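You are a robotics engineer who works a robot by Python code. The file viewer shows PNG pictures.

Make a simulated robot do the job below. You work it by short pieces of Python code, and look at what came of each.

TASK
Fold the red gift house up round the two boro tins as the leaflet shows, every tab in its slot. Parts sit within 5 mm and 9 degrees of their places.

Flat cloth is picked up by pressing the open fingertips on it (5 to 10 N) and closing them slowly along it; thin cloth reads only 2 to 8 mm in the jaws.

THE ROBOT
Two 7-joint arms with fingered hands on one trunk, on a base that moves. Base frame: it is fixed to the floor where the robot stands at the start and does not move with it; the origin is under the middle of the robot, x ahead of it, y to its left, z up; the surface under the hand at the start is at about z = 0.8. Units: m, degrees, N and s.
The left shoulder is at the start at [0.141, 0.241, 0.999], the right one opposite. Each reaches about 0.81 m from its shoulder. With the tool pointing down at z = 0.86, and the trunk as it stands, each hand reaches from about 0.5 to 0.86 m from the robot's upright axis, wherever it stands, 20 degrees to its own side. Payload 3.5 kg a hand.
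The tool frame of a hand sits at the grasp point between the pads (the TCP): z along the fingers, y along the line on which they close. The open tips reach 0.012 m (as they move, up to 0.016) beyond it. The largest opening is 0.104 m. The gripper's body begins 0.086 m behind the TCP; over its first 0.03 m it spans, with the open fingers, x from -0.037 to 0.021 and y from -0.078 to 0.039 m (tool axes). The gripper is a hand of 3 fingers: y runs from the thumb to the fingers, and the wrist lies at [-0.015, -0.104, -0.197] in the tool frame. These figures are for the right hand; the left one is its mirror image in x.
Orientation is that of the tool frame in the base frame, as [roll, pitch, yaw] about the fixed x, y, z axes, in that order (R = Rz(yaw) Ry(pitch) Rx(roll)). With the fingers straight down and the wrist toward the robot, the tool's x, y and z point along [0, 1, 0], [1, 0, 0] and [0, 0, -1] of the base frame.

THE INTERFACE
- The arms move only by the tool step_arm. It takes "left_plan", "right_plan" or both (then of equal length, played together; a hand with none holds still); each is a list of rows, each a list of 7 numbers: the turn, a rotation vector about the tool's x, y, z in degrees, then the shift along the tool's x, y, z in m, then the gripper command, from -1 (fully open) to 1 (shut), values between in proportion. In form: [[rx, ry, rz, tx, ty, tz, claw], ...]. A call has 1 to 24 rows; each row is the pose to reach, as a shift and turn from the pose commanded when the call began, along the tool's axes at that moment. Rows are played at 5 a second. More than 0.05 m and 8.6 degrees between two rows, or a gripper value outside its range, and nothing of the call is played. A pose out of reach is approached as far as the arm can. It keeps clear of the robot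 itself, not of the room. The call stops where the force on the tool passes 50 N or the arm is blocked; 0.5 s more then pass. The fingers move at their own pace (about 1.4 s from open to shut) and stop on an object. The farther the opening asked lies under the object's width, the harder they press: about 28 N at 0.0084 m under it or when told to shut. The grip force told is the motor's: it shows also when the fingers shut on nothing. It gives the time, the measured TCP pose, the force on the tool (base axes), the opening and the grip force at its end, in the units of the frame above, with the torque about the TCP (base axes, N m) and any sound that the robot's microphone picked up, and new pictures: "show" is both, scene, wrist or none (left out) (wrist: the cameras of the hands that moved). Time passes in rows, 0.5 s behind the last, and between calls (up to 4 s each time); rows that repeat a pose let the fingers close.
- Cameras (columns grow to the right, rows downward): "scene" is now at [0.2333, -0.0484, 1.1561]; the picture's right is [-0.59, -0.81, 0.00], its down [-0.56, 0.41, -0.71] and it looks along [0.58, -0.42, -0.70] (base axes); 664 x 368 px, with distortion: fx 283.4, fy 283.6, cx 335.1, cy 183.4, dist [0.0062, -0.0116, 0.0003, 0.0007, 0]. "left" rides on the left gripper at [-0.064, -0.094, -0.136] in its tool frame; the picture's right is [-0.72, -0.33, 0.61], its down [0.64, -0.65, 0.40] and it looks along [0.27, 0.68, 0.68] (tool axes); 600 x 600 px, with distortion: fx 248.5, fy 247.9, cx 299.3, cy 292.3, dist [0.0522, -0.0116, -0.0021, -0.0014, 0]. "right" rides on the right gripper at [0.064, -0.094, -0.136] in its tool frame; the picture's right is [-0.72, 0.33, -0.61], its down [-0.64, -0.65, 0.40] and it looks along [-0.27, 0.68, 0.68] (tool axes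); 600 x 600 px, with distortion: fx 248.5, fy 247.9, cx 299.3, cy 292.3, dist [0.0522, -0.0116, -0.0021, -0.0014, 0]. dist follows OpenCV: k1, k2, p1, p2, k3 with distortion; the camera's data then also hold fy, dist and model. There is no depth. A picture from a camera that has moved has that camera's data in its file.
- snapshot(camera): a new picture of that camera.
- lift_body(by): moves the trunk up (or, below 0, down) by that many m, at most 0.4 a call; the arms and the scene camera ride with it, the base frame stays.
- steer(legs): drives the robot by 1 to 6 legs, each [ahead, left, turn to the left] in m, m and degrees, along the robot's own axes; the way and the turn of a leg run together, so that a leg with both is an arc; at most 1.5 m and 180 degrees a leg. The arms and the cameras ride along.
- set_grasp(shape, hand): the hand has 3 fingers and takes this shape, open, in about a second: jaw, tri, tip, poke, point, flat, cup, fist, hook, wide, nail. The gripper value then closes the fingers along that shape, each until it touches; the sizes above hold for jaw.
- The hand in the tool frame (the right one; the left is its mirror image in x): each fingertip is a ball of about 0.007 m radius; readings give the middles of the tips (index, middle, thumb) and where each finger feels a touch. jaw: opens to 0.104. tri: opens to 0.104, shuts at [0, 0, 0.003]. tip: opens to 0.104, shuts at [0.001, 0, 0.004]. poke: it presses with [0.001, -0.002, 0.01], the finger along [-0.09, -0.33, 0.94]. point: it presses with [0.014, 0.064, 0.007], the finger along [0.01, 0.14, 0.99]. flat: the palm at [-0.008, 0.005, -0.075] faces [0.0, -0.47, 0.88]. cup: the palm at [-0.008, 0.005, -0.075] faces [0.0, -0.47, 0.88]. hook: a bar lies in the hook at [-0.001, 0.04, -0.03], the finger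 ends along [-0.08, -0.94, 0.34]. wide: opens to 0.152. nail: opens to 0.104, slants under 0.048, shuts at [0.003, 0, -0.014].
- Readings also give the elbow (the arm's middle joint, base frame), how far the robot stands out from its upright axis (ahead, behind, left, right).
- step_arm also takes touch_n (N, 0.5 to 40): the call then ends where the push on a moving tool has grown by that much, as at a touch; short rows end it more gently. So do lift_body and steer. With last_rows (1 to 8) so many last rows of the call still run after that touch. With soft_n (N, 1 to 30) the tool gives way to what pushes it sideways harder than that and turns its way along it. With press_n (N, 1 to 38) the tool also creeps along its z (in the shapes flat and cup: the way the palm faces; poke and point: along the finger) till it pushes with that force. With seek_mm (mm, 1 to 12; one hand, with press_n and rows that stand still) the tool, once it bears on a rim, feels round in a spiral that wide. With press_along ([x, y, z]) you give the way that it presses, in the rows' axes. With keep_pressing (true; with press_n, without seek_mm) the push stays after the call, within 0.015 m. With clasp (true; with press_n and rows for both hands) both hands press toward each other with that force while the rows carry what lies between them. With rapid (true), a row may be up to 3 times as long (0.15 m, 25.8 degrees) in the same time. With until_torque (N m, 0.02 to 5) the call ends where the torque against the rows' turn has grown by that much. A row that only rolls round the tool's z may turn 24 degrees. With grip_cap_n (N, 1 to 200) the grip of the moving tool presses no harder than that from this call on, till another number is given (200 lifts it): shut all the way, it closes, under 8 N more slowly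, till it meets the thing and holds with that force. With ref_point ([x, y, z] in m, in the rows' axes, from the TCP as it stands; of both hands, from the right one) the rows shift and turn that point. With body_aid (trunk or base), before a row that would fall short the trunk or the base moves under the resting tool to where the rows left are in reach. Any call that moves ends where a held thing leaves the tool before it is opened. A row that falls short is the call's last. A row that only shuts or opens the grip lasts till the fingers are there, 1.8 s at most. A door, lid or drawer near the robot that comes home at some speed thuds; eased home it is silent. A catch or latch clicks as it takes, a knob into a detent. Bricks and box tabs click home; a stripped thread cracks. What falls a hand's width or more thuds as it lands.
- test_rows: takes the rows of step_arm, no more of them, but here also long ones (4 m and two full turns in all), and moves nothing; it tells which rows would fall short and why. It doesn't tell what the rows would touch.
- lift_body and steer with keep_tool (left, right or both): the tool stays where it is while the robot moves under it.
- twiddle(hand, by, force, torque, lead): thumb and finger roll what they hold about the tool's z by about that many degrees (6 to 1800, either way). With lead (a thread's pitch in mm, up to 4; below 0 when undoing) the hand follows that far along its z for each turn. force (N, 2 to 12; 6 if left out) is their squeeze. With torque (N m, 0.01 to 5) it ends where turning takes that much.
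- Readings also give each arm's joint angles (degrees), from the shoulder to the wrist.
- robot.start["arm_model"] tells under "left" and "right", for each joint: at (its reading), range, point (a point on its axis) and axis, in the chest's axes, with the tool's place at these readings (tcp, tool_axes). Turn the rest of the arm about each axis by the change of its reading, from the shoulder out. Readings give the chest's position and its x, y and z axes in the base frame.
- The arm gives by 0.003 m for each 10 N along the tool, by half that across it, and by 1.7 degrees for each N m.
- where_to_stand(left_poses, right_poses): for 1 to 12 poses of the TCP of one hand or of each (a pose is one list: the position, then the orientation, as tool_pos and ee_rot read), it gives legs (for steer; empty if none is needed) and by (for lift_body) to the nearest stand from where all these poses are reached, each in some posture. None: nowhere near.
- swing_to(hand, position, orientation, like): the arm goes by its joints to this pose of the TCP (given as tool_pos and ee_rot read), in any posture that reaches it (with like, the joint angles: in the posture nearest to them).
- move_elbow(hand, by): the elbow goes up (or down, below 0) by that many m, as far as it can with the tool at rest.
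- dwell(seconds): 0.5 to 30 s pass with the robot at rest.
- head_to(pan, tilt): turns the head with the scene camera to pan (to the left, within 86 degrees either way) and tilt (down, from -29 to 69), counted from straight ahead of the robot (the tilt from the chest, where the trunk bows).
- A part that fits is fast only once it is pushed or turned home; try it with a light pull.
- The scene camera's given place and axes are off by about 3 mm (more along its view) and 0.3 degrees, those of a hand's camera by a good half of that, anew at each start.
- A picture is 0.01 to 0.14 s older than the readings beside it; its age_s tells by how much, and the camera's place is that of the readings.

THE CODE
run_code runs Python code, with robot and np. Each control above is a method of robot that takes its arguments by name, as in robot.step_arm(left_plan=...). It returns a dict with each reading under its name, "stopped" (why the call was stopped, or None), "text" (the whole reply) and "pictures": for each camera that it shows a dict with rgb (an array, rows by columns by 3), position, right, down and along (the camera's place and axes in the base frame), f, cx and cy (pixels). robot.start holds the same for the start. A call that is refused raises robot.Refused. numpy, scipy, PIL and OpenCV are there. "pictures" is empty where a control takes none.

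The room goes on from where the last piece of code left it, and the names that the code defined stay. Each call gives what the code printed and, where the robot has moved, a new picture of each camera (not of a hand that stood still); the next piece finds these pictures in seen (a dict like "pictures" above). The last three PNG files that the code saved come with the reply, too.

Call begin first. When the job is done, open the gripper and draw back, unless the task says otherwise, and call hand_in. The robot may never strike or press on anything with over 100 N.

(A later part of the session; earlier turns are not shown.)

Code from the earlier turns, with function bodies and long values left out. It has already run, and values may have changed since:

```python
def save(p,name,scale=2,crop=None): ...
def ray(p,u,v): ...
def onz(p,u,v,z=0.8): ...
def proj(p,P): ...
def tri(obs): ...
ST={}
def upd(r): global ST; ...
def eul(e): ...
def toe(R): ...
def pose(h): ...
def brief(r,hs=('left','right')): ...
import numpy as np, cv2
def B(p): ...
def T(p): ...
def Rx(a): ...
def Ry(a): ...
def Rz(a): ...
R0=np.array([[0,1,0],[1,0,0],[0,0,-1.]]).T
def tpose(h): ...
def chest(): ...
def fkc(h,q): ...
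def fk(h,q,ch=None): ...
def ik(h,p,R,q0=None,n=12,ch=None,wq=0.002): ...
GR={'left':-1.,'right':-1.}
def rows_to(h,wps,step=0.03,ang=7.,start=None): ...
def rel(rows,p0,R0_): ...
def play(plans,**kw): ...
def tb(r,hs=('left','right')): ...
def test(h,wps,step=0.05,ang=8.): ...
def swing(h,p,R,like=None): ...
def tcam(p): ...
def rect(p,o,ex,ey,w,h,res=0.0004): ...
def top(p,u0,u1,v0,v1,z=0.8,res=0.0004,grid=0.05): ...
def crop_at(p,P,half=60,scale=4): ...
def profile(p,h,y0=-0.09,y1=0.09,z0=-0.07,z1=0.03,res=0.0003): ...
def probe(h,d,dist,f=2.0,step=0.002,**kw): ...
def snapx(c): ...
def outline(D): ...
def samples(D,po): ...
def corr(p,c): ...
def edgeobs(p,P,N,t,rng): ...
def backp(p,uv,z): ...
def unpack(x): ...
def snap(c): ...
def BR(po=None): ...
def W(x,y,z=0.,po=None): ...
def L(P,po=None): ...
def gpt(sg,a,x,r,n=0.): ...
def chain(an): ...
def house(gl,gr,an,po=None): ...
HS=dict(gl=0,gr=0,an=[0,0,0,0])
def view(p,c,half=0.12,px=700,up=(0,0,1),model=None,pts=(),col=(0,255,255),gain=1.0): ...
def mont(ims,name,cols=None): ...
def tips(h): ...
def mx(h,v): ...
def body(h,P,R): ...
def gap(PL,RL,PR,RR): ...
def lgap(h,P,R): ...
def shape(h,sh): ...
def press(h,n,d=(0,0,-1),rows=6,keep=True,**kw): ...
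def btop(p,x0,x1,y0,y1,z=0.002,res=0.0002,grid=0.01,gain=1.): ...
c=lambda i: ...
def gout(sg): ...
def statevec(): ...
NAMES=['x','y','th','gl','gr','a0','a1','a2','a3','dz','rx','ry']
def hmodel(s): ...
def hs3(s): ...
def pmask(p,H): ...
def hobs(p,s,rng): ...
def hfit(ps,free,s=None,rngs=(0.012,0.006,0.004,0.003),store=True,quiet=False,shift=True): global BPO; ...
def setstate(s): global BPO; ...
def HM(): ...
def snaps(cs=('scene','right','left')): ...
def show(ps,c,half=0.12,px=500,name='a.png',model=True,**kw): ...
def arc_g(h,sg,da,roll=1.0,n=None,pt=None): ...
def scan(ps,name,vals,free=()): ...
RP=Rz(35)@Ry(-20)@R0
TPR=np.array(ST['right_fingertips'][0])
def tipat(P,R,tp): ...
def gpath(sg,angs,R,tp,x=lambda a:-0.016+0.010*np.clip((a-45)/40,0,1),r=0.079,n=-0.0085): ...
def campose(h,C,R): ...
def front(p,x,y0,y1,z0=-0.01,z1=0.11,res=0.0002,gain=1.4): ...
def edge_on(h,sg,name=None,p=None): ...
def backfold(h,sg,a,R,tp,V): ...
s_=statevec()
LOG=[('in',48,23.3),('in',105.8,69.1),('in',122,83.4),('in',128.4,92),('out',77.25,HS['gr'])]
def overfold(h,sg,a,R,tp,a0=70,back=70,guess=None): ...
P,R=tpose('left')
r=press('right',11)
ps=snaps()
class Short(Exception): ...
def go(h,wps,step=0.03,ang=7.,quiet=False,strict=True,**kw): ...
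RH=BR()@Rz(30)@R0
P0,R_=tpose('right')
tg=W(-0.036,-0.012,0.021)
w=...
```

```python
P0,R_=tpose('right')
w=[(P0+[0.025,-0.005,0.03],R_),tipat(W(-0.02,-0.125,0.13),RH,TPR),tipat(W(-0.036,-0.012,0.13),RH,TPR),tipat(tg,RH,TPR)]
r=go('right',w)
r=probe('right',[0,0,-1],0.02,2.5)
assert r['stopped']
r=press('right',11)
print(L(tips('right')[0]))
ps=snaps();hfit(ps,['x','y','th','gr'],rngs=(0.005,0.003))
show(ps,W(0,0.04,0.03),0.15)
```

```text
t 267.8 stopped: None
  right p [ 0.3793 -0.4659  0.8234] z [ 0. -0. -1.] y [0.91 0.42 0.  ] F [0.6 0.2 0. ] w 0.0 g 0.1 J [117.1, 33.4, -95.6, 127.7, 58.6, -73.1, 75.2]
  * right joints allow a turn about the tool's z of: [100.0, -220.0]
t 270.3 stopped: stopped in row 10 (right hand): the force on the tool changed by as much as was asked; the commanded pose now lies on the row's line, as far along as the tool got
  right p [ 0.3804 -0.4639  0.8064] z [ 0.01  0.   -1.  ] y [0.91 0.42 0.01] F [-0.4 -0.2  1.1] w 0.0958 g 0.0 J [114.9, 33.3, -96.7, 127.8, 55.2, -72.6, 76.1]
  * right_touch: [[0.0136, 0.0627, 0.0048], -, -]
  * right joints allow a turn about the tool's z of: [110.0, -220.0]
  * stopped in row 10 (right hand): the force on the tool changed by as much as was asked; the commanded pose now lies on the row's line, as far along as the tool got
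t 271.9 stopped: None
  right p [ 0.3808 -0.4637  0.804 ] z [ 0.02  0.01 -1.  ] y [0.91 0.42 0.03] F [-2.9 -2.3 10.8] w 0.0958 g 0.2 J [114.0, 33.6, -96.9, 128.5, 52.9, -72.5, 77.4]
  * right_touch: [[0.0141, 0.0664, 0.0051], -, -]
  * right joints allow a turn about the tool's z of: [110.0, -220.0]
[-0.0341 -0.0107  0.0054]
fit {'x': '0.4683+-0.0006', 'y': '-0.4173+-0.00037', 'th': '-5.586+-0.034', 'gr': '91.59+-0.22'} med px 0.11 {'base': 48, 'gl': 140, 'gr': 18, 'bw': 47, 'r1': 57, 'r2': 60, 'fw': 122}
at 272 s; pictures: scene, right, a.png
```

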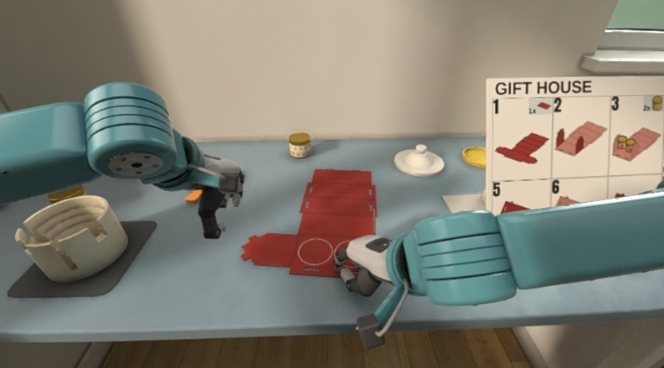

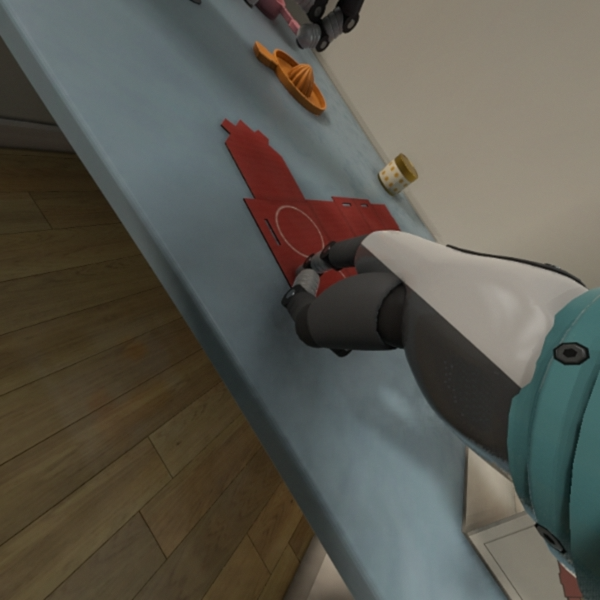

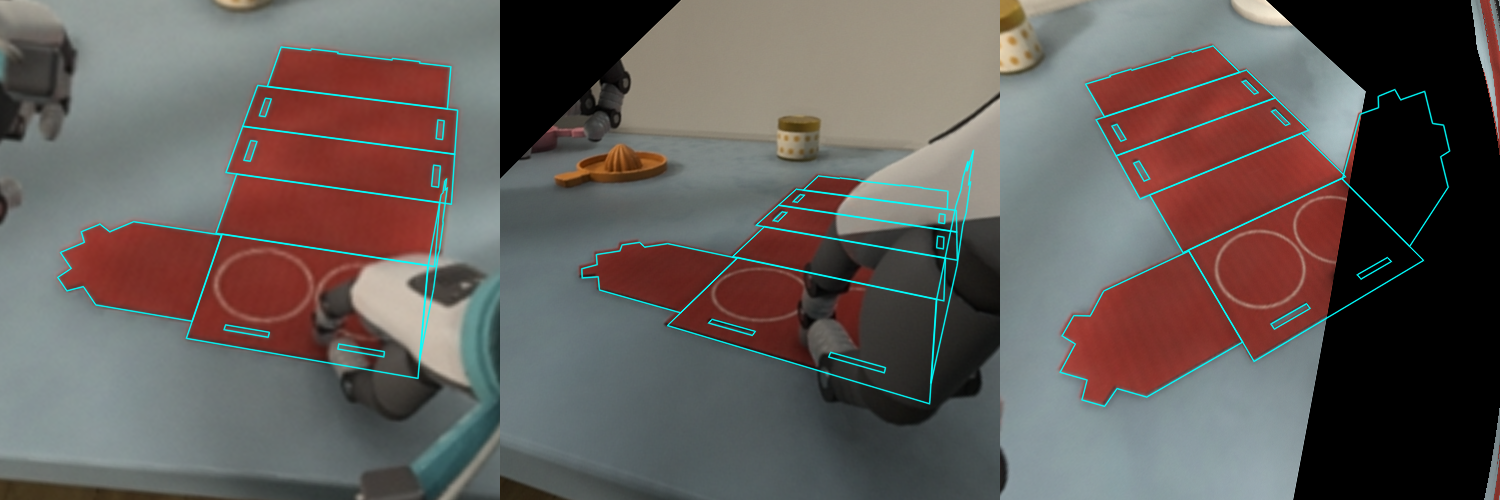

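```python
RR=BR()@R0
r=go('left',[(W(0,0.171,0.03),RR),(W(0,0.171,0.004),RR)])
r=go('left',[(W(0,0.171,0.002),RR)])
r=probe('left',[0,0,-1],0.016,2.0,step=0.001);assert r['stopped']
P,R=tpose('left');print(L(P))
r=go('left',[(W(0.0,0.1625,L(P)[2]),R)],step=0.003)
r=press('left',2,keep=False,rows=4)
print([L(t) for t in tips('left')])
ps=snaps();show(ps,W(0,0.15),0.05,name='b.png')
r=upd(robot.step_arm(left_plan=[[0,0,0,0,0,0,0.45]]*4,press_n=2,grip_cap_n=5));GR['left']=0.45;tb(r)
print([L(t) for t in tips('left')])
ps=snaps();hfit(ps,['x','y','th','gl'],rngs=(0.008,0.005,0.003));show(ps,W(0,0.15),0.05)
print([L(t) for t in tips('left')])
```

```text
t 273.0 stopped: None
  left p [ 0.4852 -0.2479  0.8047] z [ 0. -0. -1.] y [ 1.  -0.1  0. ] F [ 1.4 -0.3 -0.2] w 0.0474 g 0.0 J [109.9, 47.1, -92.2, 113.6, 55.9, -71.7, 67.6]
  * right_touch: [[0.0161, 0.0661, 0.0037], -, -]
  * left joints allow a turn about the tool's z of: [190.0, -150.0]
t 273.7 stopped: None
  left p [ 0.4844 -0.2474  0.8028] z [ 0. -0. -1.] y [ 1.  -0.1  0. ] F [ 0.1  0.1 -1.2] w 0.0474 g 0.1 J [109.5, 47.2, -92.3, 113.8, 55.5, -71.6, 67.8]
  * right_touch: [[0.0149, 0.0662, 0.005], -, -]
  * left joints allow a turn about the tool's z of: [190.0, -150.0]
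t 276.2 stopped: stopped in row 10 (left hand): the force on the tool changed by as much as was asked; the commanded pose now lies on the row's line, as far along as the tool got
  left p [ 0.4863 -0.2483  0.7944] z [ 0. -0. -1.] y [ 1.  -0.1  0. ] F [-0.7 -0.4  1.2] w 0.0472 g 0.1 J [110.1, 46.9, -94.2, 113.1, 55.1, -70.0, 68.3]
  * left_touch: [-, -, [0.0029, -0.026, -0.0057]]
  * right_touch: [[0.015, 0.0662, 0.0051], -, -]
  * left joints allow a turn about the tool's z of: [190.0, -150.0]
  * stopped in row 10 (left hand): the force on the tool changed by as much as was asked; the commanded pose now lies on the row's line, as far along as the tool got
[ 0.0015  0.17   -0.0056]
t 278.0 stopped: None
  left p [ 0.4846 -0.2545  0.7934] z [ 0. -0. -1.] y [ 1.  -0.1  0. ] F [-0.6  0.5  0.4] w 0.0466 g 0.1 J [110.0, 45.8, -94.0, 113.4, 54.6, -70.9, 69.5]
  * right_touch: [[0.0152, 0.0662, 0.0051], -, -]
  * left joints allow a turn about the tool's z of: [190.0, -150.0]
t 279.4 stopped: None
  left p [ 0.4846 -0.2547  0.793 ] z [ 0. -0. -1.] y [ 1.  -0.1  0. ] F [-0.2 -0.1  3.4] w 0.0466 g 0.1 J [109.9, 45.8, -94.0, 113.3, 54.6, -70.9, 69.5]
  * left_touch: [[-0.0036, 0.0268, -0.0056], -, [0.0022, -0.0259, -0.0072]]
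  * right_touch: [[0.0148, 0.066, 0.0058], -, -]
  * left joints allow a turn about the tool's z of: [190.0, -150.0]
[array([0.0298, 0.162 , 0.0076]), array([-0.0042,  0.1723,  0.0402]), array([-0.0307,  0.1628,  0.0073])]
t 280.7 stopped: None
  left p [ 0.4833 -0.2547  0.793 ] z [ 0. -0. -1.] y [ 1.  -0.1  0. ] F [0.7 2.5 3. ] w 0.0374 g 5.3 J [109.8, 45.9, -94.0, 113.3, 54.5, -70.7, 69.4]
  right p [ 0.3815 -0.4643  0.8042] z [ 0.03  0.01 -1.  ] y [0.91 0.42 0.03] F [-0.8  0.1 10. ] w 0.0959 g 0.0 J [114.0, 33.7, -96.7, 128.5, 52.9, -72.6, 77.2]
  * left_touch: [[-0.0047, 0.0218, -0.0079], -, [-0.0064, -0.0218, -0.0085]]
  * right_touch: [[0.0166, 0.0662, 0.0047], -, -]
  * left joints allow a turn about the tool's z of: [190.0, -150.0]
[array([0.0239, 0.1615, 0.0075]), array([-0.0053,  0.1723,  0.0454]), array([-0.0282,  0.1635,  0.0079])]
fit {'x': '0.4688+-0.00039', 'y': '-0.4175+-0.00041', 'th': '-5.907+-0.042', 'gl': '0.166+-0.13'} med px 0.10 {'base': 44, 'gl': 128, 'gr': 6, 'bw': 41, 'r1': 45, 'r2': 59, 'fw': 122}
[array([0.0224, 0.1618, 0.0075]), array([-0.0069,  0.1723,  0.0454]), array([-0.0297,  0.1635,  0.0079])]
at 281 s; pictures: scene, left, b.png, a.png
```

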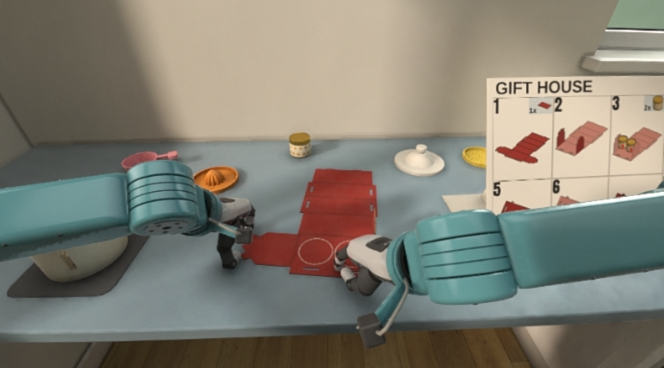

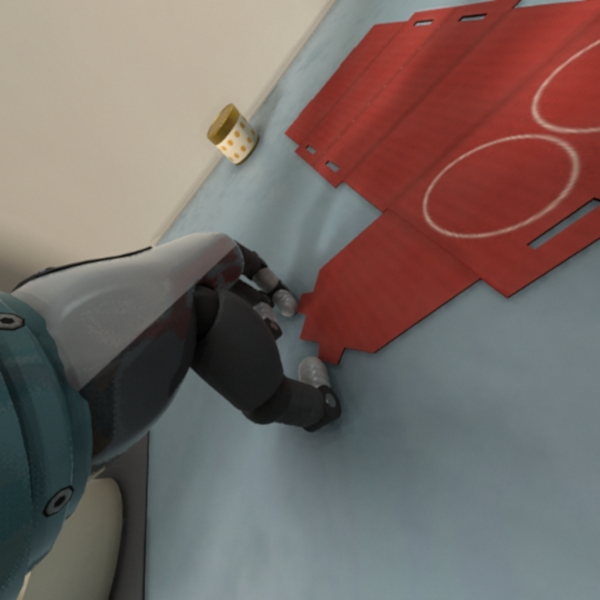

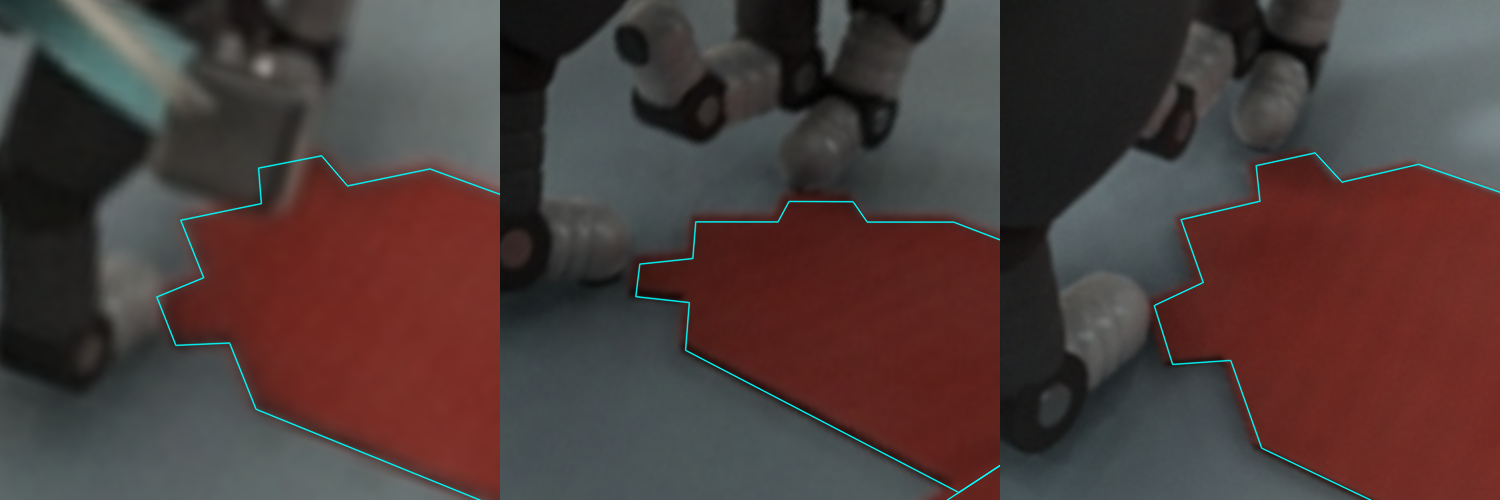

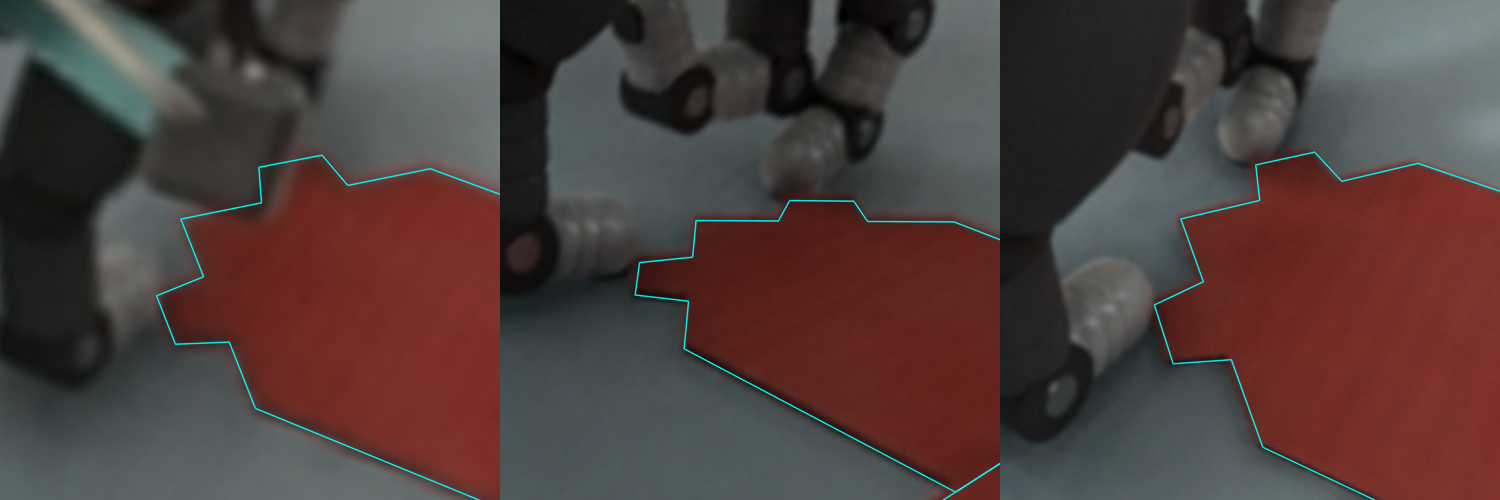

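```python
P,R=tpose('left')
w=arc_g('left',1,26,roll=0.7,pt=[0,0,-0.007])
print(gap(*w[-1],*tpose('right')))
r=go('left',w,step=0.004);tb(r,['right'])
ps=snaps();scan(ps,'gl',list(range(0,33,4)));hfit(ps,['x','y','th','gl'],rngs=(0.008,0.005,0.003));show(ps,W(0,0.13,0.03),0.07)
print([L(t) for t in tips('left')])
```

```text
(0.07, (6, 1))
t 283.2 stopped: stopped in row 10 (left hand): the held thing left the tool; the commanded pose is now the measured one
  left p [ 0.4849 -0.2597  0.8262] z [ 0.02  0.24 -0.97] y [ 0.99 -0.1  -0.  ] F [-0.6 -0.1 -0.9] w 0.0268 g 5.4 J [115.9, 37.0, -95.4, 111.8, 55.1, -85.6, 67.2]
  * right_touch: [[0.0153, 0.0646, 0.0052], -, -]
  * left joints allow a turn about the tool's z of: [150.0, -140.0]
  * stopped in row 10 (left hand): the held thing left the tool; the commanded pose is now the measured one
Traceback (most recent call last):
  File "code44", line 4, in <module>
    r=go('left',w,step=0.004);tb(r,['right'])
  File "code41", line 11, in go
    if bad and strict: raise Short('move fell short or stopped')
                       ^^^^^^^^^^^^^^^^^^^^^^^^^^^^^^^^^^^^^^^^^
Short: move fell short or stopped
at 283 s; pictures: scene, right, left
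```

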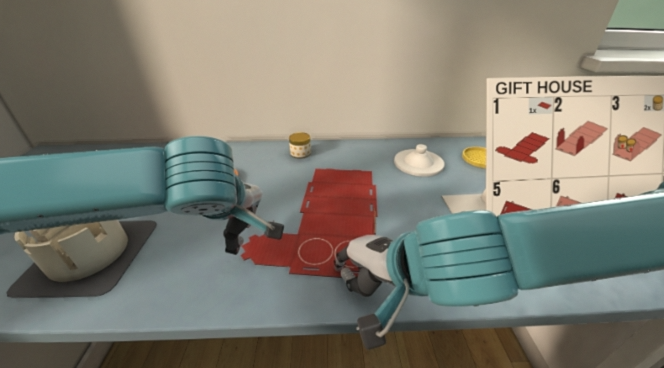

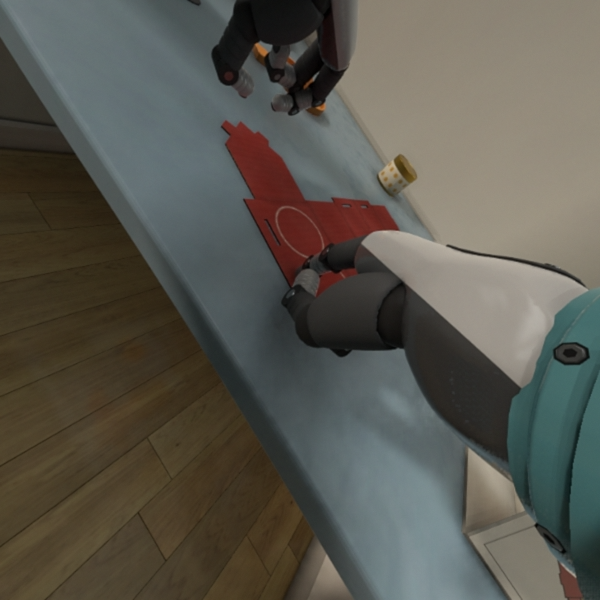

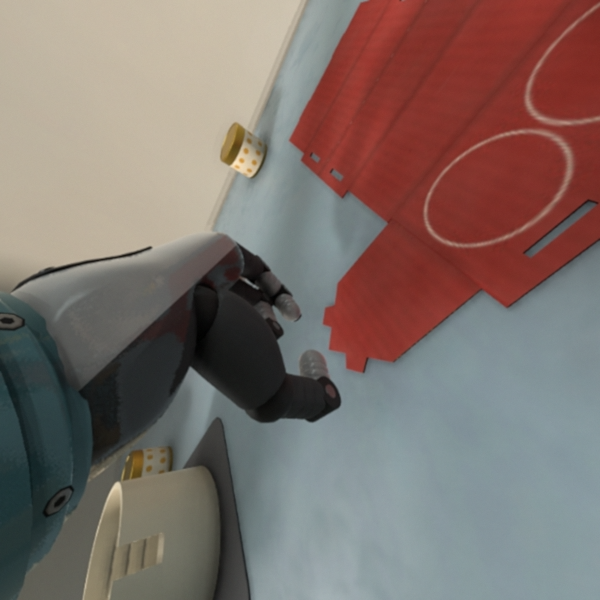

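```python
ps=snaps();s_=statevec();s_[3]=0;hfit(ps,['x','y','th','gl'],s=s_,rngs=(0.008,0.005,0.003))
RR=BR()@Rz(-45)@R0
r=go('left',[(W(0.024,0.153,0.03),RR,0.42)])
off=np.array([-0.0017,0,0])
c0=W(0.0238,0.1528,0.0)-RR@off
r=go('left',[(c0+[0,0,0.003],RR)]);r=go('left',[(c0+[0,0,0.002],RR)])
ps=snaps();hfit(ps,['x','y','th'],rngs=(0.005,0.003))
print([L(t) for t in tips('left')],ST['left_fingertips'])
hfit([ps[2]],['x','y'],rngs=(0.004,0.003),shift=False);print([L(t) for t in tips('left')])
show(ps,W(0.02,0.15),0.04,gain=1.5)
```

```text
fit {'x': '0.4685+-0.0006', 'y': '-0.4179+-0.00033', 'th': '-5.916+-0.047', 'gl': '0.1085+-0.13'} med px 0.09 {'base': 45, 'gl': 132, 'gr': 5, 'bw': 43, 'r1': 45, 'r2': 47, 'fw': 111}
t 285.1 stopped: None
  left p [ 0.5086 -0.2663  0.8298] z [-0. -0. -1.] y [ 0.63 -0.78 -0.  ] F [ 0.4  0.6 -0.3] w 0.0289 g 0.0 J [109.7, 45.9, -86.7, 94.8, 91.6, -56.6, -1.5]
  * right_touch: [[0.0143, 0.0651, 0.0052], -, -]
  * left joints allow a turn about the tool's z of: [90.0, -180.0]
t 285.9 stopped: None
  left p [ 0.5081 -0.2658  0.8038] z [-0.  0. -1.] y [ 0.63 -0.77 -0.  ] F [0.2 0.1 0. ] w 0.0289 g 0.1 J [106.8, 45.6, -87.4, 94.5, 89.3, -54.0, -1.6]
  * right_touch: [[0.0157, 0.0673, 0.0042], -, -]
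  * left joints allow a turn about the tool's z of: [90.0, -180.0]
t 286.5 stopped: None
  left p [ 0.5098 -0.2689  0.8025] z [-0.  0. -1.] y [ 0.63 -0.77 -0.  ] F [-0.7  0.2 -0.3] w 0.0289 g 0.1 J [106.5, 45.4, -87.5, 94.5, 89.0, -53.7, -1.3]
  * right_touch: [[0.0147, 0.0664, 0.0059], -, -]
  * left joints allow a turn about the tool's z of: [90.0, -180.0]
fit {'x': '0.4684+-0.00055', 'y': '-0.4177+-0.00036', 'th': '-5.887+-0.037'} med px 0.12 {'base': 67, 'gl': 140, 'gr': 18, 'bw': 54, 'r1': 47, 'r2': 49, 'fw': 101}
[array([0.0404, 0.1354, 0.0164]), array([0.0292, 0.1618, 0.0506]), array([0.0094, 0.1666, 0.0177])] [[-0.0018, 0.0222, -0.0139], [0.009, -0.0043, -0.0481], [-0.0016, -0.0218, -0.0152]]
fit {'x': '0.4672+-5.8e-05', 'y': '-0.4177+-0.00011'} med px 0.21 {'base': 31, 'gl': 46, 'gr': 11, 'bw': 23, 'r1': 14, 'r2': 13, 'fw': 29}
[array([0.0416, 0.1354, 0.0164]), array([0.0304, 0.1618, 0.0506]), array([0.0105, 0.1666, 0.0177])]
at 287 s; pictures: scene, left, a.png
```

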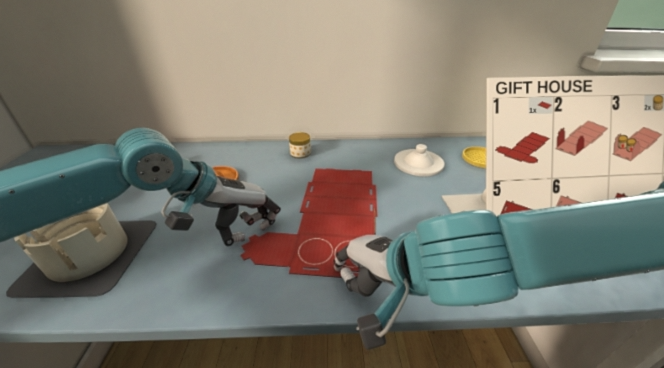

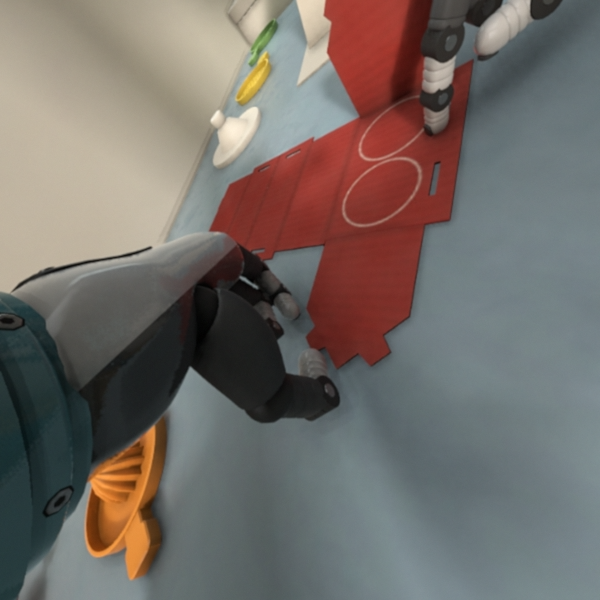

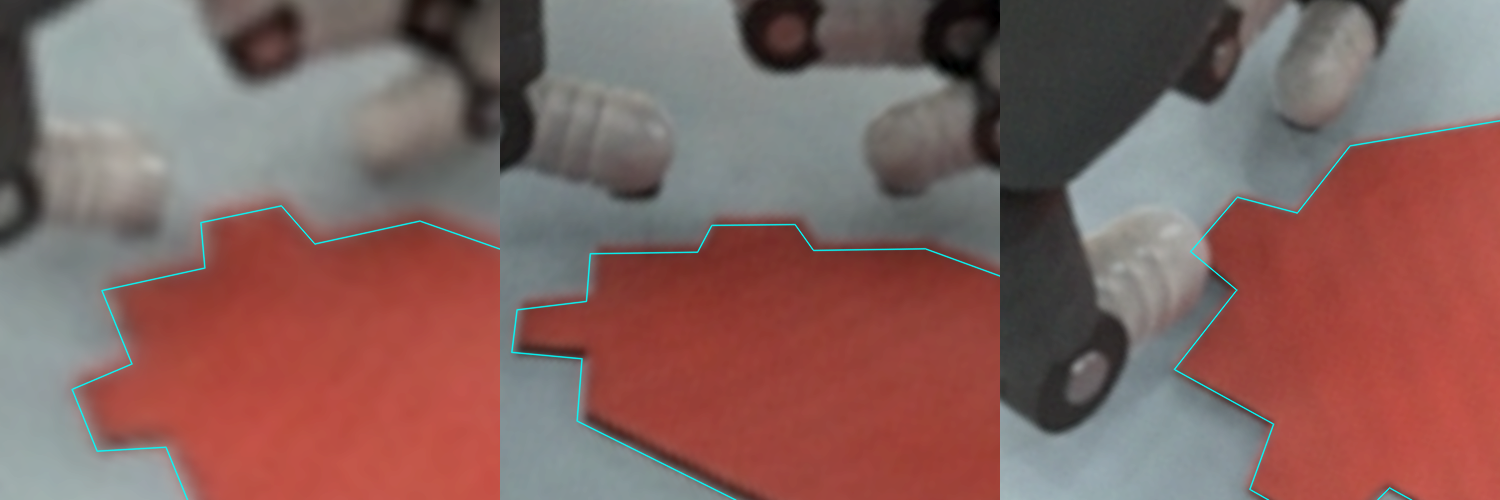

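```python
P,R=tpose('left')
r=go('left',[(P+BR()@[-0.0015,0.0012,-0.003],R)],quiet=True)
r=probe('left',[0,0,-1],0.012,2.0,step=0.001);assert r['stopped']
r=press('left',3,keep=False,rows=4)
print([L(t) for t in tips('left')])
r=upd(robot.step_arm(left_plan=[[0,0,0,0,0,0,1]]*6,press_n=3,grip_cap_n=5));GR['left']=1;tb(r)
r=upd(robot.dwell(seconds=0.6));tb(r,['left'])
print([L(t) for t in tips('left')])
ps=snaps();hfit(ps,['x','y','th','gl'],rngs=(0.008,0.005,0.003));show(ps,W(0.02,0.15),0.04,gain=1.5)
print([L(t) for t in tips('left')])
```

```text
t 289.4 stopped: stopped in row 8 (left hand): the force on the tool changed by as much as was asked; the commanded pose now lies on the row's line, as far along as the tool got
  left p [ 0.5091 -0.2671  0.793 ] z [-0.  0. -1.] y [ 0.63 -0.77 -0.  ] F [0.8 0.  0.2] w 0.0301 g 0.0 J [105.4, 45.5, -87.6, 94.7, 88.1, -52.9, -1.3]
  * left_touch: [[-0.0064, 0.0178, -0.0072], -, -]
  * right_touch: [[0.0162, 0.0657, 0.0051], -, -]
  * left joints allow a turn about the tool's z of: [90.0, -180.0]
  * stopped in row 8 (left hand): the force on the tool changed by as much as was asked; the commanded pose now lies on the row's line, as far along as the tool got
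t 290.6 stopped: None
  left p [ 0.509  -0.2674  0.7933] z [ 0. -0. -1.] y [ 0.63 -0.77  0.01] F [ 0.7 -0.2  3. ] w 0.0294 g 0.0 J [105.4, 45.6, -87.6, 94.8, 88.0, -52.7, -1.2]
  * left_touch: [[-0.0054, 0.0177, -0.0058], -, [-0.0073, -0.0182, -0.008]]
  * right_touch: [[0.0145, 0.0661, 0.0056], -, -]
  * left joints allow a turn about the tool's z of: [90.0, -180.0]
[array([0.04  , 0.1366, 0.0078]), array([0.0293, 0.1633, 0.0414]), array([0.0079, 0.1686, 0.0084])]
t 292.5 stopped: None
  left p [ 0.5094 -0.2673  0.7933] z [ 0. -0. -1.] y [ 0.63 -0.77  0.  ] F [1.7 0.7 2.4] w 0.01 g 4.8 J [105.4, 45.4, -87.5, 94.6, 88.1, -52.9, -1.2]
  right p [ 0.3813 -0.4643  0.804 ] z [ 0.03  0.02 -1.  ] y [0.91 0.42 0.03] F [ 0.3  0.6 11.3] w 0.0959 g 0.1 J [113.8, 33.8, -96.5, 128.7, 52.6, -72.7, 77.3]
  * left_touch: [[-0.0075, 0.0086, -0.0066], -, [-0.0084, -0.0104, -0.0074]]
  * right_touch: [[0.0144, 0.0664, 0.0053], -, -]
  * left joints allow a turn about the tool's z of: [90.0, -180.0]
t 293.1 stopped: None
  left p [ 0.5094 -0.2674  0.7933] z [-0. -0. -1.] y [ 0.63 -0.77 -0.  ] F [3.3 1.1 2.9] w 0.01 g 5.5 J [105.4, 45.4, -87.5, 94.6, 88.1, -52.9, -1.2]
  * left_touch: [[-0.0065, 0.0097, -0.0066], -, [-0.0075, -0.0101, -0.0078]]
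  * right_touch: [[0.0151, 0.066, 0.0051], -, -]
[array([0.032 , 0.1431, 0.0065]), array([0.031 , 0.1635, 0.0499]), array([0.014 , 0.1634, 0.0081])]
fit {'x': '0.4685+-0.00061', 'y': '-0.418+-0.00041', 'th': '-5.613+-0.044', 'gl': '-0.06338+-0.17'} med px 0.11 {'base': 67, 'gl': 110, 'gr': 18, 'bw': 53, 'r1': 48, 'r2': 49, 'fw': 102}
[array([0.0314, 0.1431, 0.0065]), array([0.0305, 0.1635, 0.0499]), array([0.0135, 0.1635, 0.0081])]
at 293 s; pictures: scene, right, left, a.png
```

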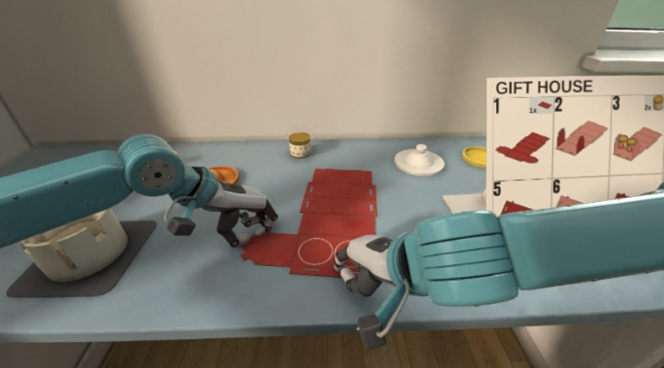

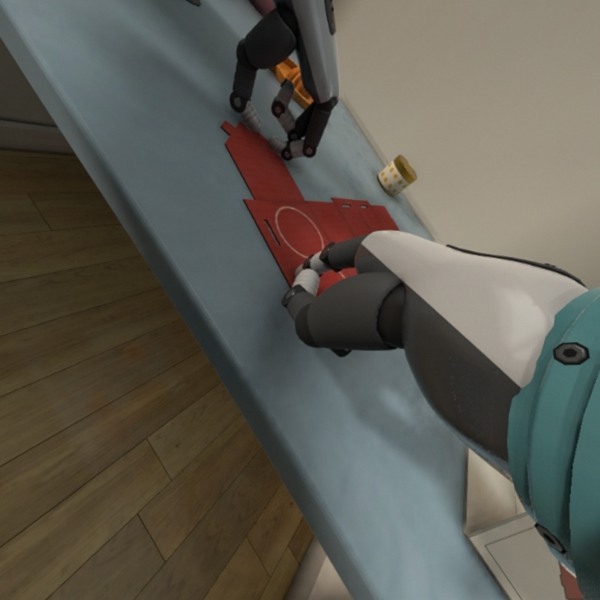

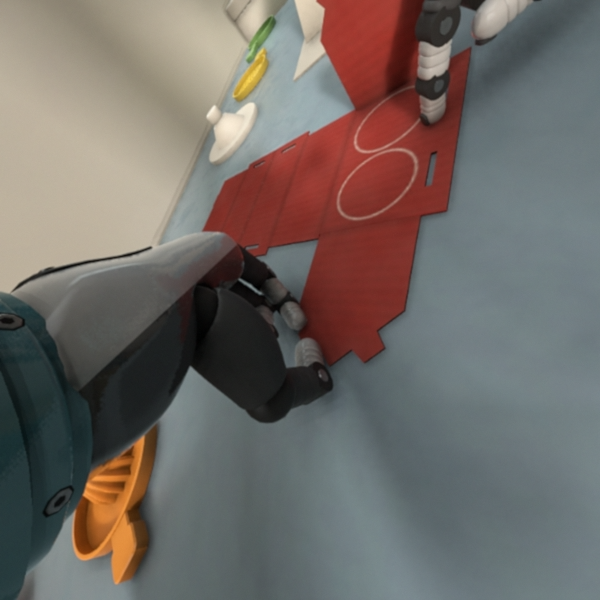

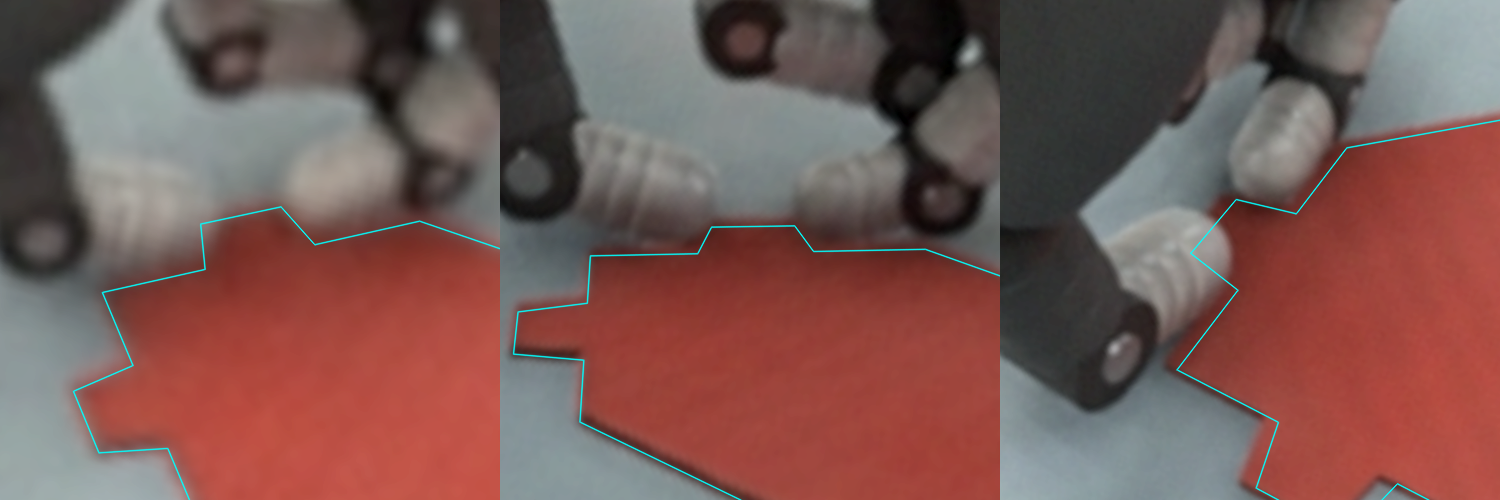

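```python
w=arc_g('left',1,30,roll=0.85,pt=[-0.004,0,-0.007])
print(gap(*w[-1],*tpose('right')))
r=go('left',w,step=0.004);tb(r,['right'])
ps=snaps();scan(ps,'gl',list(range(0,37,4)));hfit(ps,['x','y','th','gl'],rngs=(0.008,0.005,0.003));show(ps,W(0,0.13,0.03),0.07)
print([L(t) for t in tips('left')])
w=arc_g('left',1,20,roll=0.6,pt=[-0.004,0,-0.007])
print(gap(*w[-1],*tpose('right')))
```

```text
(0.13, (6, 0))
t 296.0 stopped: None
  left p [ 0.5076 -0.2765  0.8362] z [ 0.05  0.43 -0.9 ] y [ 0.64 -0.71 -0.3 ] F [1.6 2.2 0.8] w 0.0092 g 5.2 J [117.6, 31.8, -93.4, 93.9, 76.8, -74.8, 8.6]
  * left_touch: [[-0.0069, 0.0067, -0.006], -, [-0.0079, -0.01, -0.007]]
  * right_touch: [[0.0161, 0.0655, 0.0052], -, -]
  * left joints allow a turn about the tool's z of: [80.0, -150.0]
t 296.0 stopped: None
  right p [ 0.3816 -0.4641  0.8043] z [ 0.03  0.02 -1.  ] y [0.91 0.41 0.03] F [-1.1 -1.  11.5] w 0.0959 g 0.1 J [113.8, 33.7, -96.5, 128.7, 52.6, -72.8, 77.4]
  * left_touch: [[-0.0069, 0.0067, -0.006], -, [-0.0079, -0.01, -0.007]]
  * right_touch: [[0.0161, 0.0655, 0.0052], -, -]
  * left joints allow a turn about the tool's z of: [80.0, -150.0]
scan gl 28 {0: 368, 4: 365, 8: 367, 12: 373, 16: 381, 20: 387, 24: 418, 28: 457, 32: 431, 36: 379}
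fit {'x': '0.4682+-0.00041', 'y': '-0.418+-0.0004', 'th': '-5.503+-0.042', 'gl': '29.45+-0.15'} med px 0.11 {'base': 63, 'gl': 109, 'gr': 19, 'bw': 47, 'r1': 48, 'r2': 48, 'fw': 102}
[array([0.0309, 0.1292, 0.0435]), array([0.0297, 0.1289, 0.0914]), array([0.013 , 0.147 , 0.0536])]
(0.096, (6, 1))
at 296 s; pictures: scene, left, a.png
```

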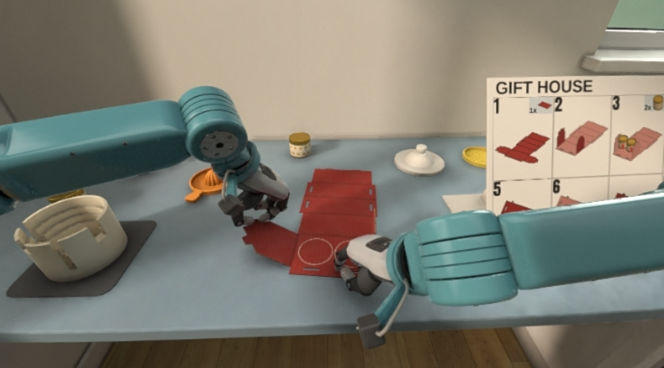

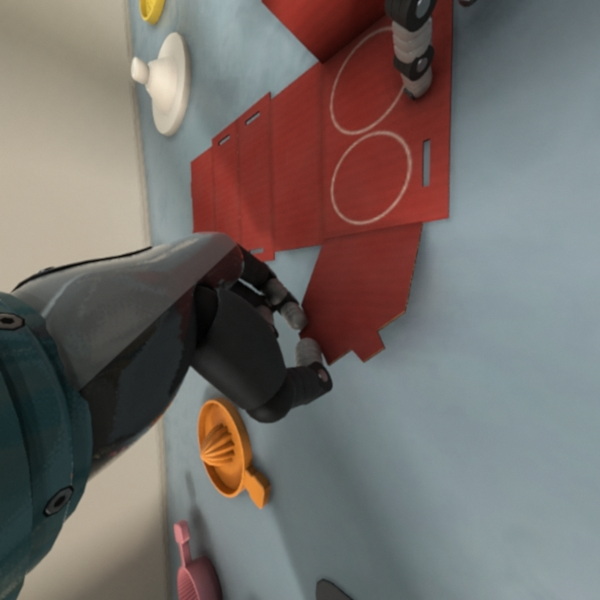

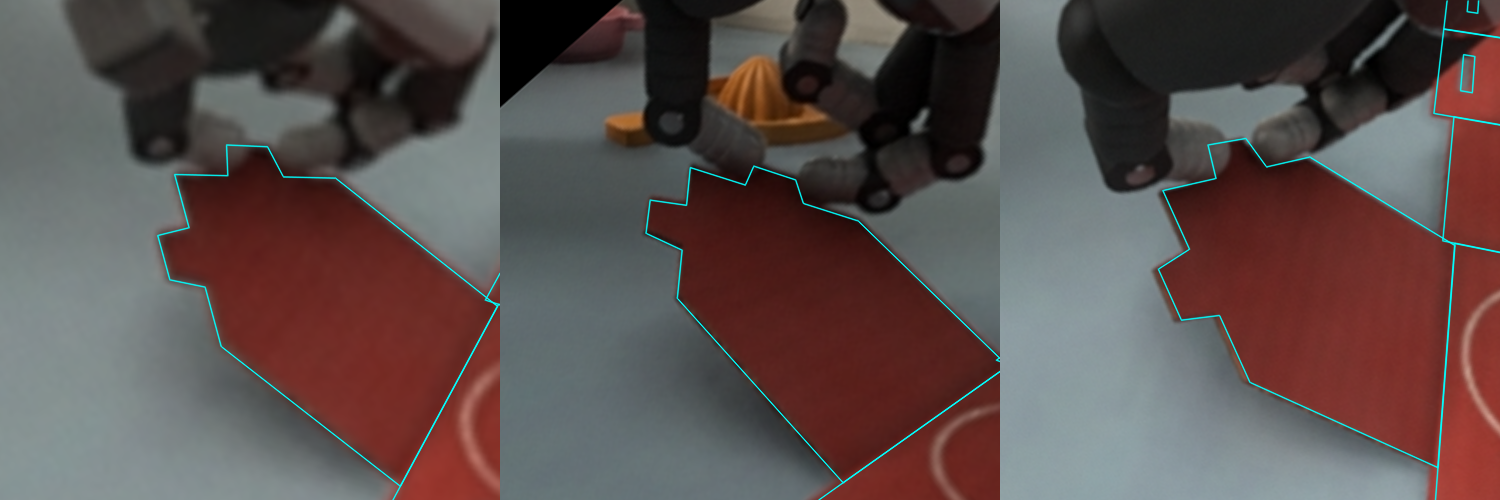

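```python
w=arc_g('left',1,25,roll=0.6,pt=[-0.004,0,-0.007])
print(gap(*w[-1],*tpose('right')))
r=go('left',w,step=0.004)
ps=snaps();s_=statevec();s_[3]=54;hfit(ps,['x','y','th','gl'],s=s_,rngs=(0.008,0.005,0.003));a1=HS['gl']
r=go('left',[(None,None,0.35)],quiet=True)
P,R=tpose('left')
r=go('left',[(P+[0,0.01,0.025],R),(W(-0.03,0.18,0.13),BR()@Rz(-35)@R0)],grip_cap_n=200)
shape('left','point');upd(robot.dwell(seconds=0.5));TPL=np.array(ST['left_fingertips'][0]);print(TPL)
ps=snaps();scan(ps,'gl',list(range(16,45,4)));hfit(ps,['x','y','th','gl'],rngs=(0.008,0.005,0.003));show(ps,W(0,0.12,0.03),0.08)
LOG.append(('L in',a1,HS['gl']))
```

```text
(0.087, (6, 1))
t 298.6 stopped: None
  left p [ 0.5065 -0.2981  0.8643] z [ 0.06  0.65 -0.76] y [ 0.64 -0.61 -0.47] F [2.4 1.7 0.8] w 0.0091 g 4.6 J [123.8, 18.9, -98.2, 87.5, 76.2, -86.2, 9.4]
  * left_touch: [[-0.0069, 0.007, -0.0061], -, [-0.0082, -0.0107, -0.0067]]
  * right_touch: [[0.016, 0.0666, 0.0049], -, -]
  * left joints allow a turn about the tool's z of: [70.0, -120.0]
fit {'x': '0.4688+-0.00041', 'y': '-0.4172+-0.00041', 'th': '-5.651+-0.044', 'gl': '53.77+-0.25'} med px 0.13 {'base': 61, 'gl': 94, 'gr': 18, 'bw': 50, 'r1': 44, 'r2': 36, 'fw': 101}
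t 302.0 stopped: None
  left p [ 0.455  -0.2323  0.9308] z [ 0.01 -0.   -1.  ] y [ 0.76 -0.65  0.01] F [ 0.   0.2 -0.2] w 0.0339 g 0.1 J [119.2, 55.5, -80.4, 108.9, 91.5, -68.8, 15.9]
  * right_touch: [[0.0157, 0.0674, 0.005], -, -]
  * left joints allow a turn about the tool's z of: [130.0, -180.0]
[-0.0135  0.0635  0.0002]
scan gl 28 {16: 382, 20: 394, 24: 437, 28: 460, 32: 395, 36: 379, 40: 372, 44: 371}
fit {'x': '0.4685+-0.00042', 'y': '-0.418+-0.00043', 'th': '-5.63+-0.05', 'gl': '26.81+-0.16'} med px 0.11 {'base': 62, 'gl': 106, 'gr': 36, 'bw': 50, 'r1': 55, 'r2': 47, 'fw': 104}
at 304 s; pictures: scene, left, a.png
```

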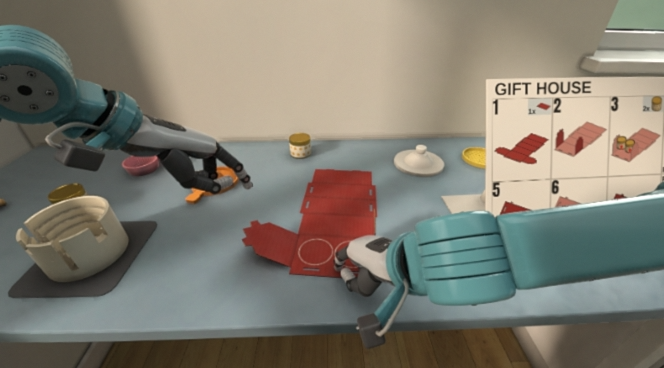

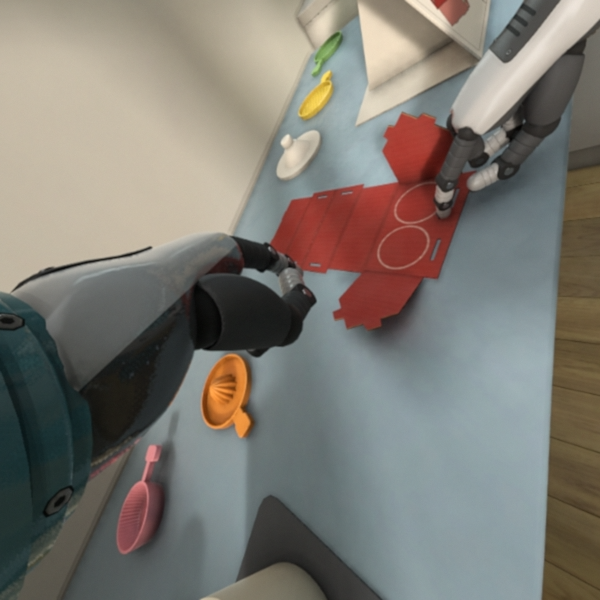

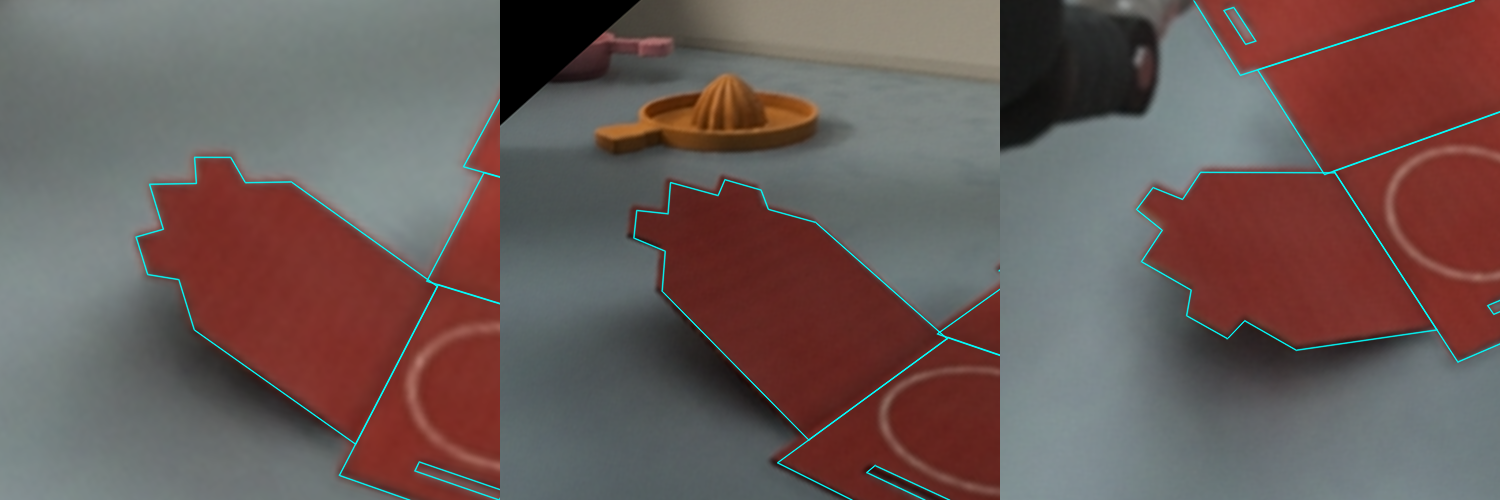

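```python
RPL=Rz(-45)@Ry(-20)@R0
b0=W(*gpt(1,18.5,-0.016,0.079,-0.0085));print(L(b0))
dirh=RPL[:,1].copy();dirh[2]=0;dirh/=np.linalg.norm(dirh)
w=[tipat(b0-dirh*0.035+[0,0,0.06],RPL,TPL),tipat(b0-dirh*0.035+[0,0,0.003],RPL,TPL)]
print(gap(*gpath(1,[130],RPL,TPL)[0],*tpose('right')))
r=go('left',w)
print([L(t) for t in tips('left')])
r=go('left',[tipat(b0+[0,0,0.001],RPL,TPL)],step=0.008)
r=go('left',gpath(1,np.arange(22,71,4),RPL,TPL),step=0.008)
ps=snaps();s_=statevec();s_[3]=71;hfit(ps,['x','y','th','gl'],s=s_,rngs=(0.008,0.005,0.003));show(ps,W(0,0.09,0.05),0.08,name='b.png')
assert 66<HS['gl']<76
ps=overfold('left',1,121,RPL,TPL)
show(ps,W(0,0.07,0.05),0.08)
```

```text
[-0.016   0.1452  0.018 ]
(0.085, (0, 0))
t 305.9 stopped: None
  left p [ 0.4085 -0.1975  0.8   ] z [ 0.24 -0.24 -0.94] y [ 0.67 -0.66  0.34] F [-0.5  1.  -0.2] w 0.0 g 0.2 J [93.1, 80.5, -85.6, 127.5, 74.6, -25.9, 7.9]
  * right_touch: [[0.0154, 0.0656, 0.0046], -, -]
  * left joints allow a turn about the tool's z of: [0.0, 0.0]
[array([-0.0433,  0.1655,  0.0216]), array([-0.0957,  0.238 ,  0.052 ]), array([-0.0775,  0.1874,  0.0359])]
t 307.2 stopped: None
  left p [ 0.4361 -0.2205  0.7957] z [ 0.24 -0.24 -0.94] y [ 0.66 -0.66  0.34] F [ 0.5  0.9 -0.1] w 0.0 g 0.0 J [99.4, 73.7, -90.8, 123.6, 70.7, -26.5, 13.4]
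  * right_touch: [[0.0159, 0.0655, 0.0051], -, -]
  * left joints allow a turn about the tool's z of: [0.0, 0.0]
t 310.2 stopped: None
  left p [ 0.4359 -0.2654  0.8507] z [ 0.24 -0.24 -0.94] y [ 0.66 -0.66  0.34] F [ 0.7 -0.5 -0.8] w 0.0 g 0.0 J [104.2, 67.1, -84.8, 126.7, 67.7, -37.3, 25.4]
  * left_touch: [[-0.0188, 0.069, -0.0031], -, -]
  * right_touch: [[0.0151, 0.0658, 0.005], -, -]
  * left joints allow a turn about the tool's z of: [190.0, -130.0]
fit {'x': '0.4681+-0.00041', 'y': '-0.4175+-0.00053', 'th': '-5.644+-0.059', 'gl': '71.79+-0.17'} med px 0.11 {'base': 80, 'gl': 96, 'gr': 29, 'bw': 35, 'r1': 44, 'r2': 49, 'fw': 93}
nominal 121 held 120.2 rest 81.1 None
at 317 s; pictures: scene, right, left, b.png, a.png
```

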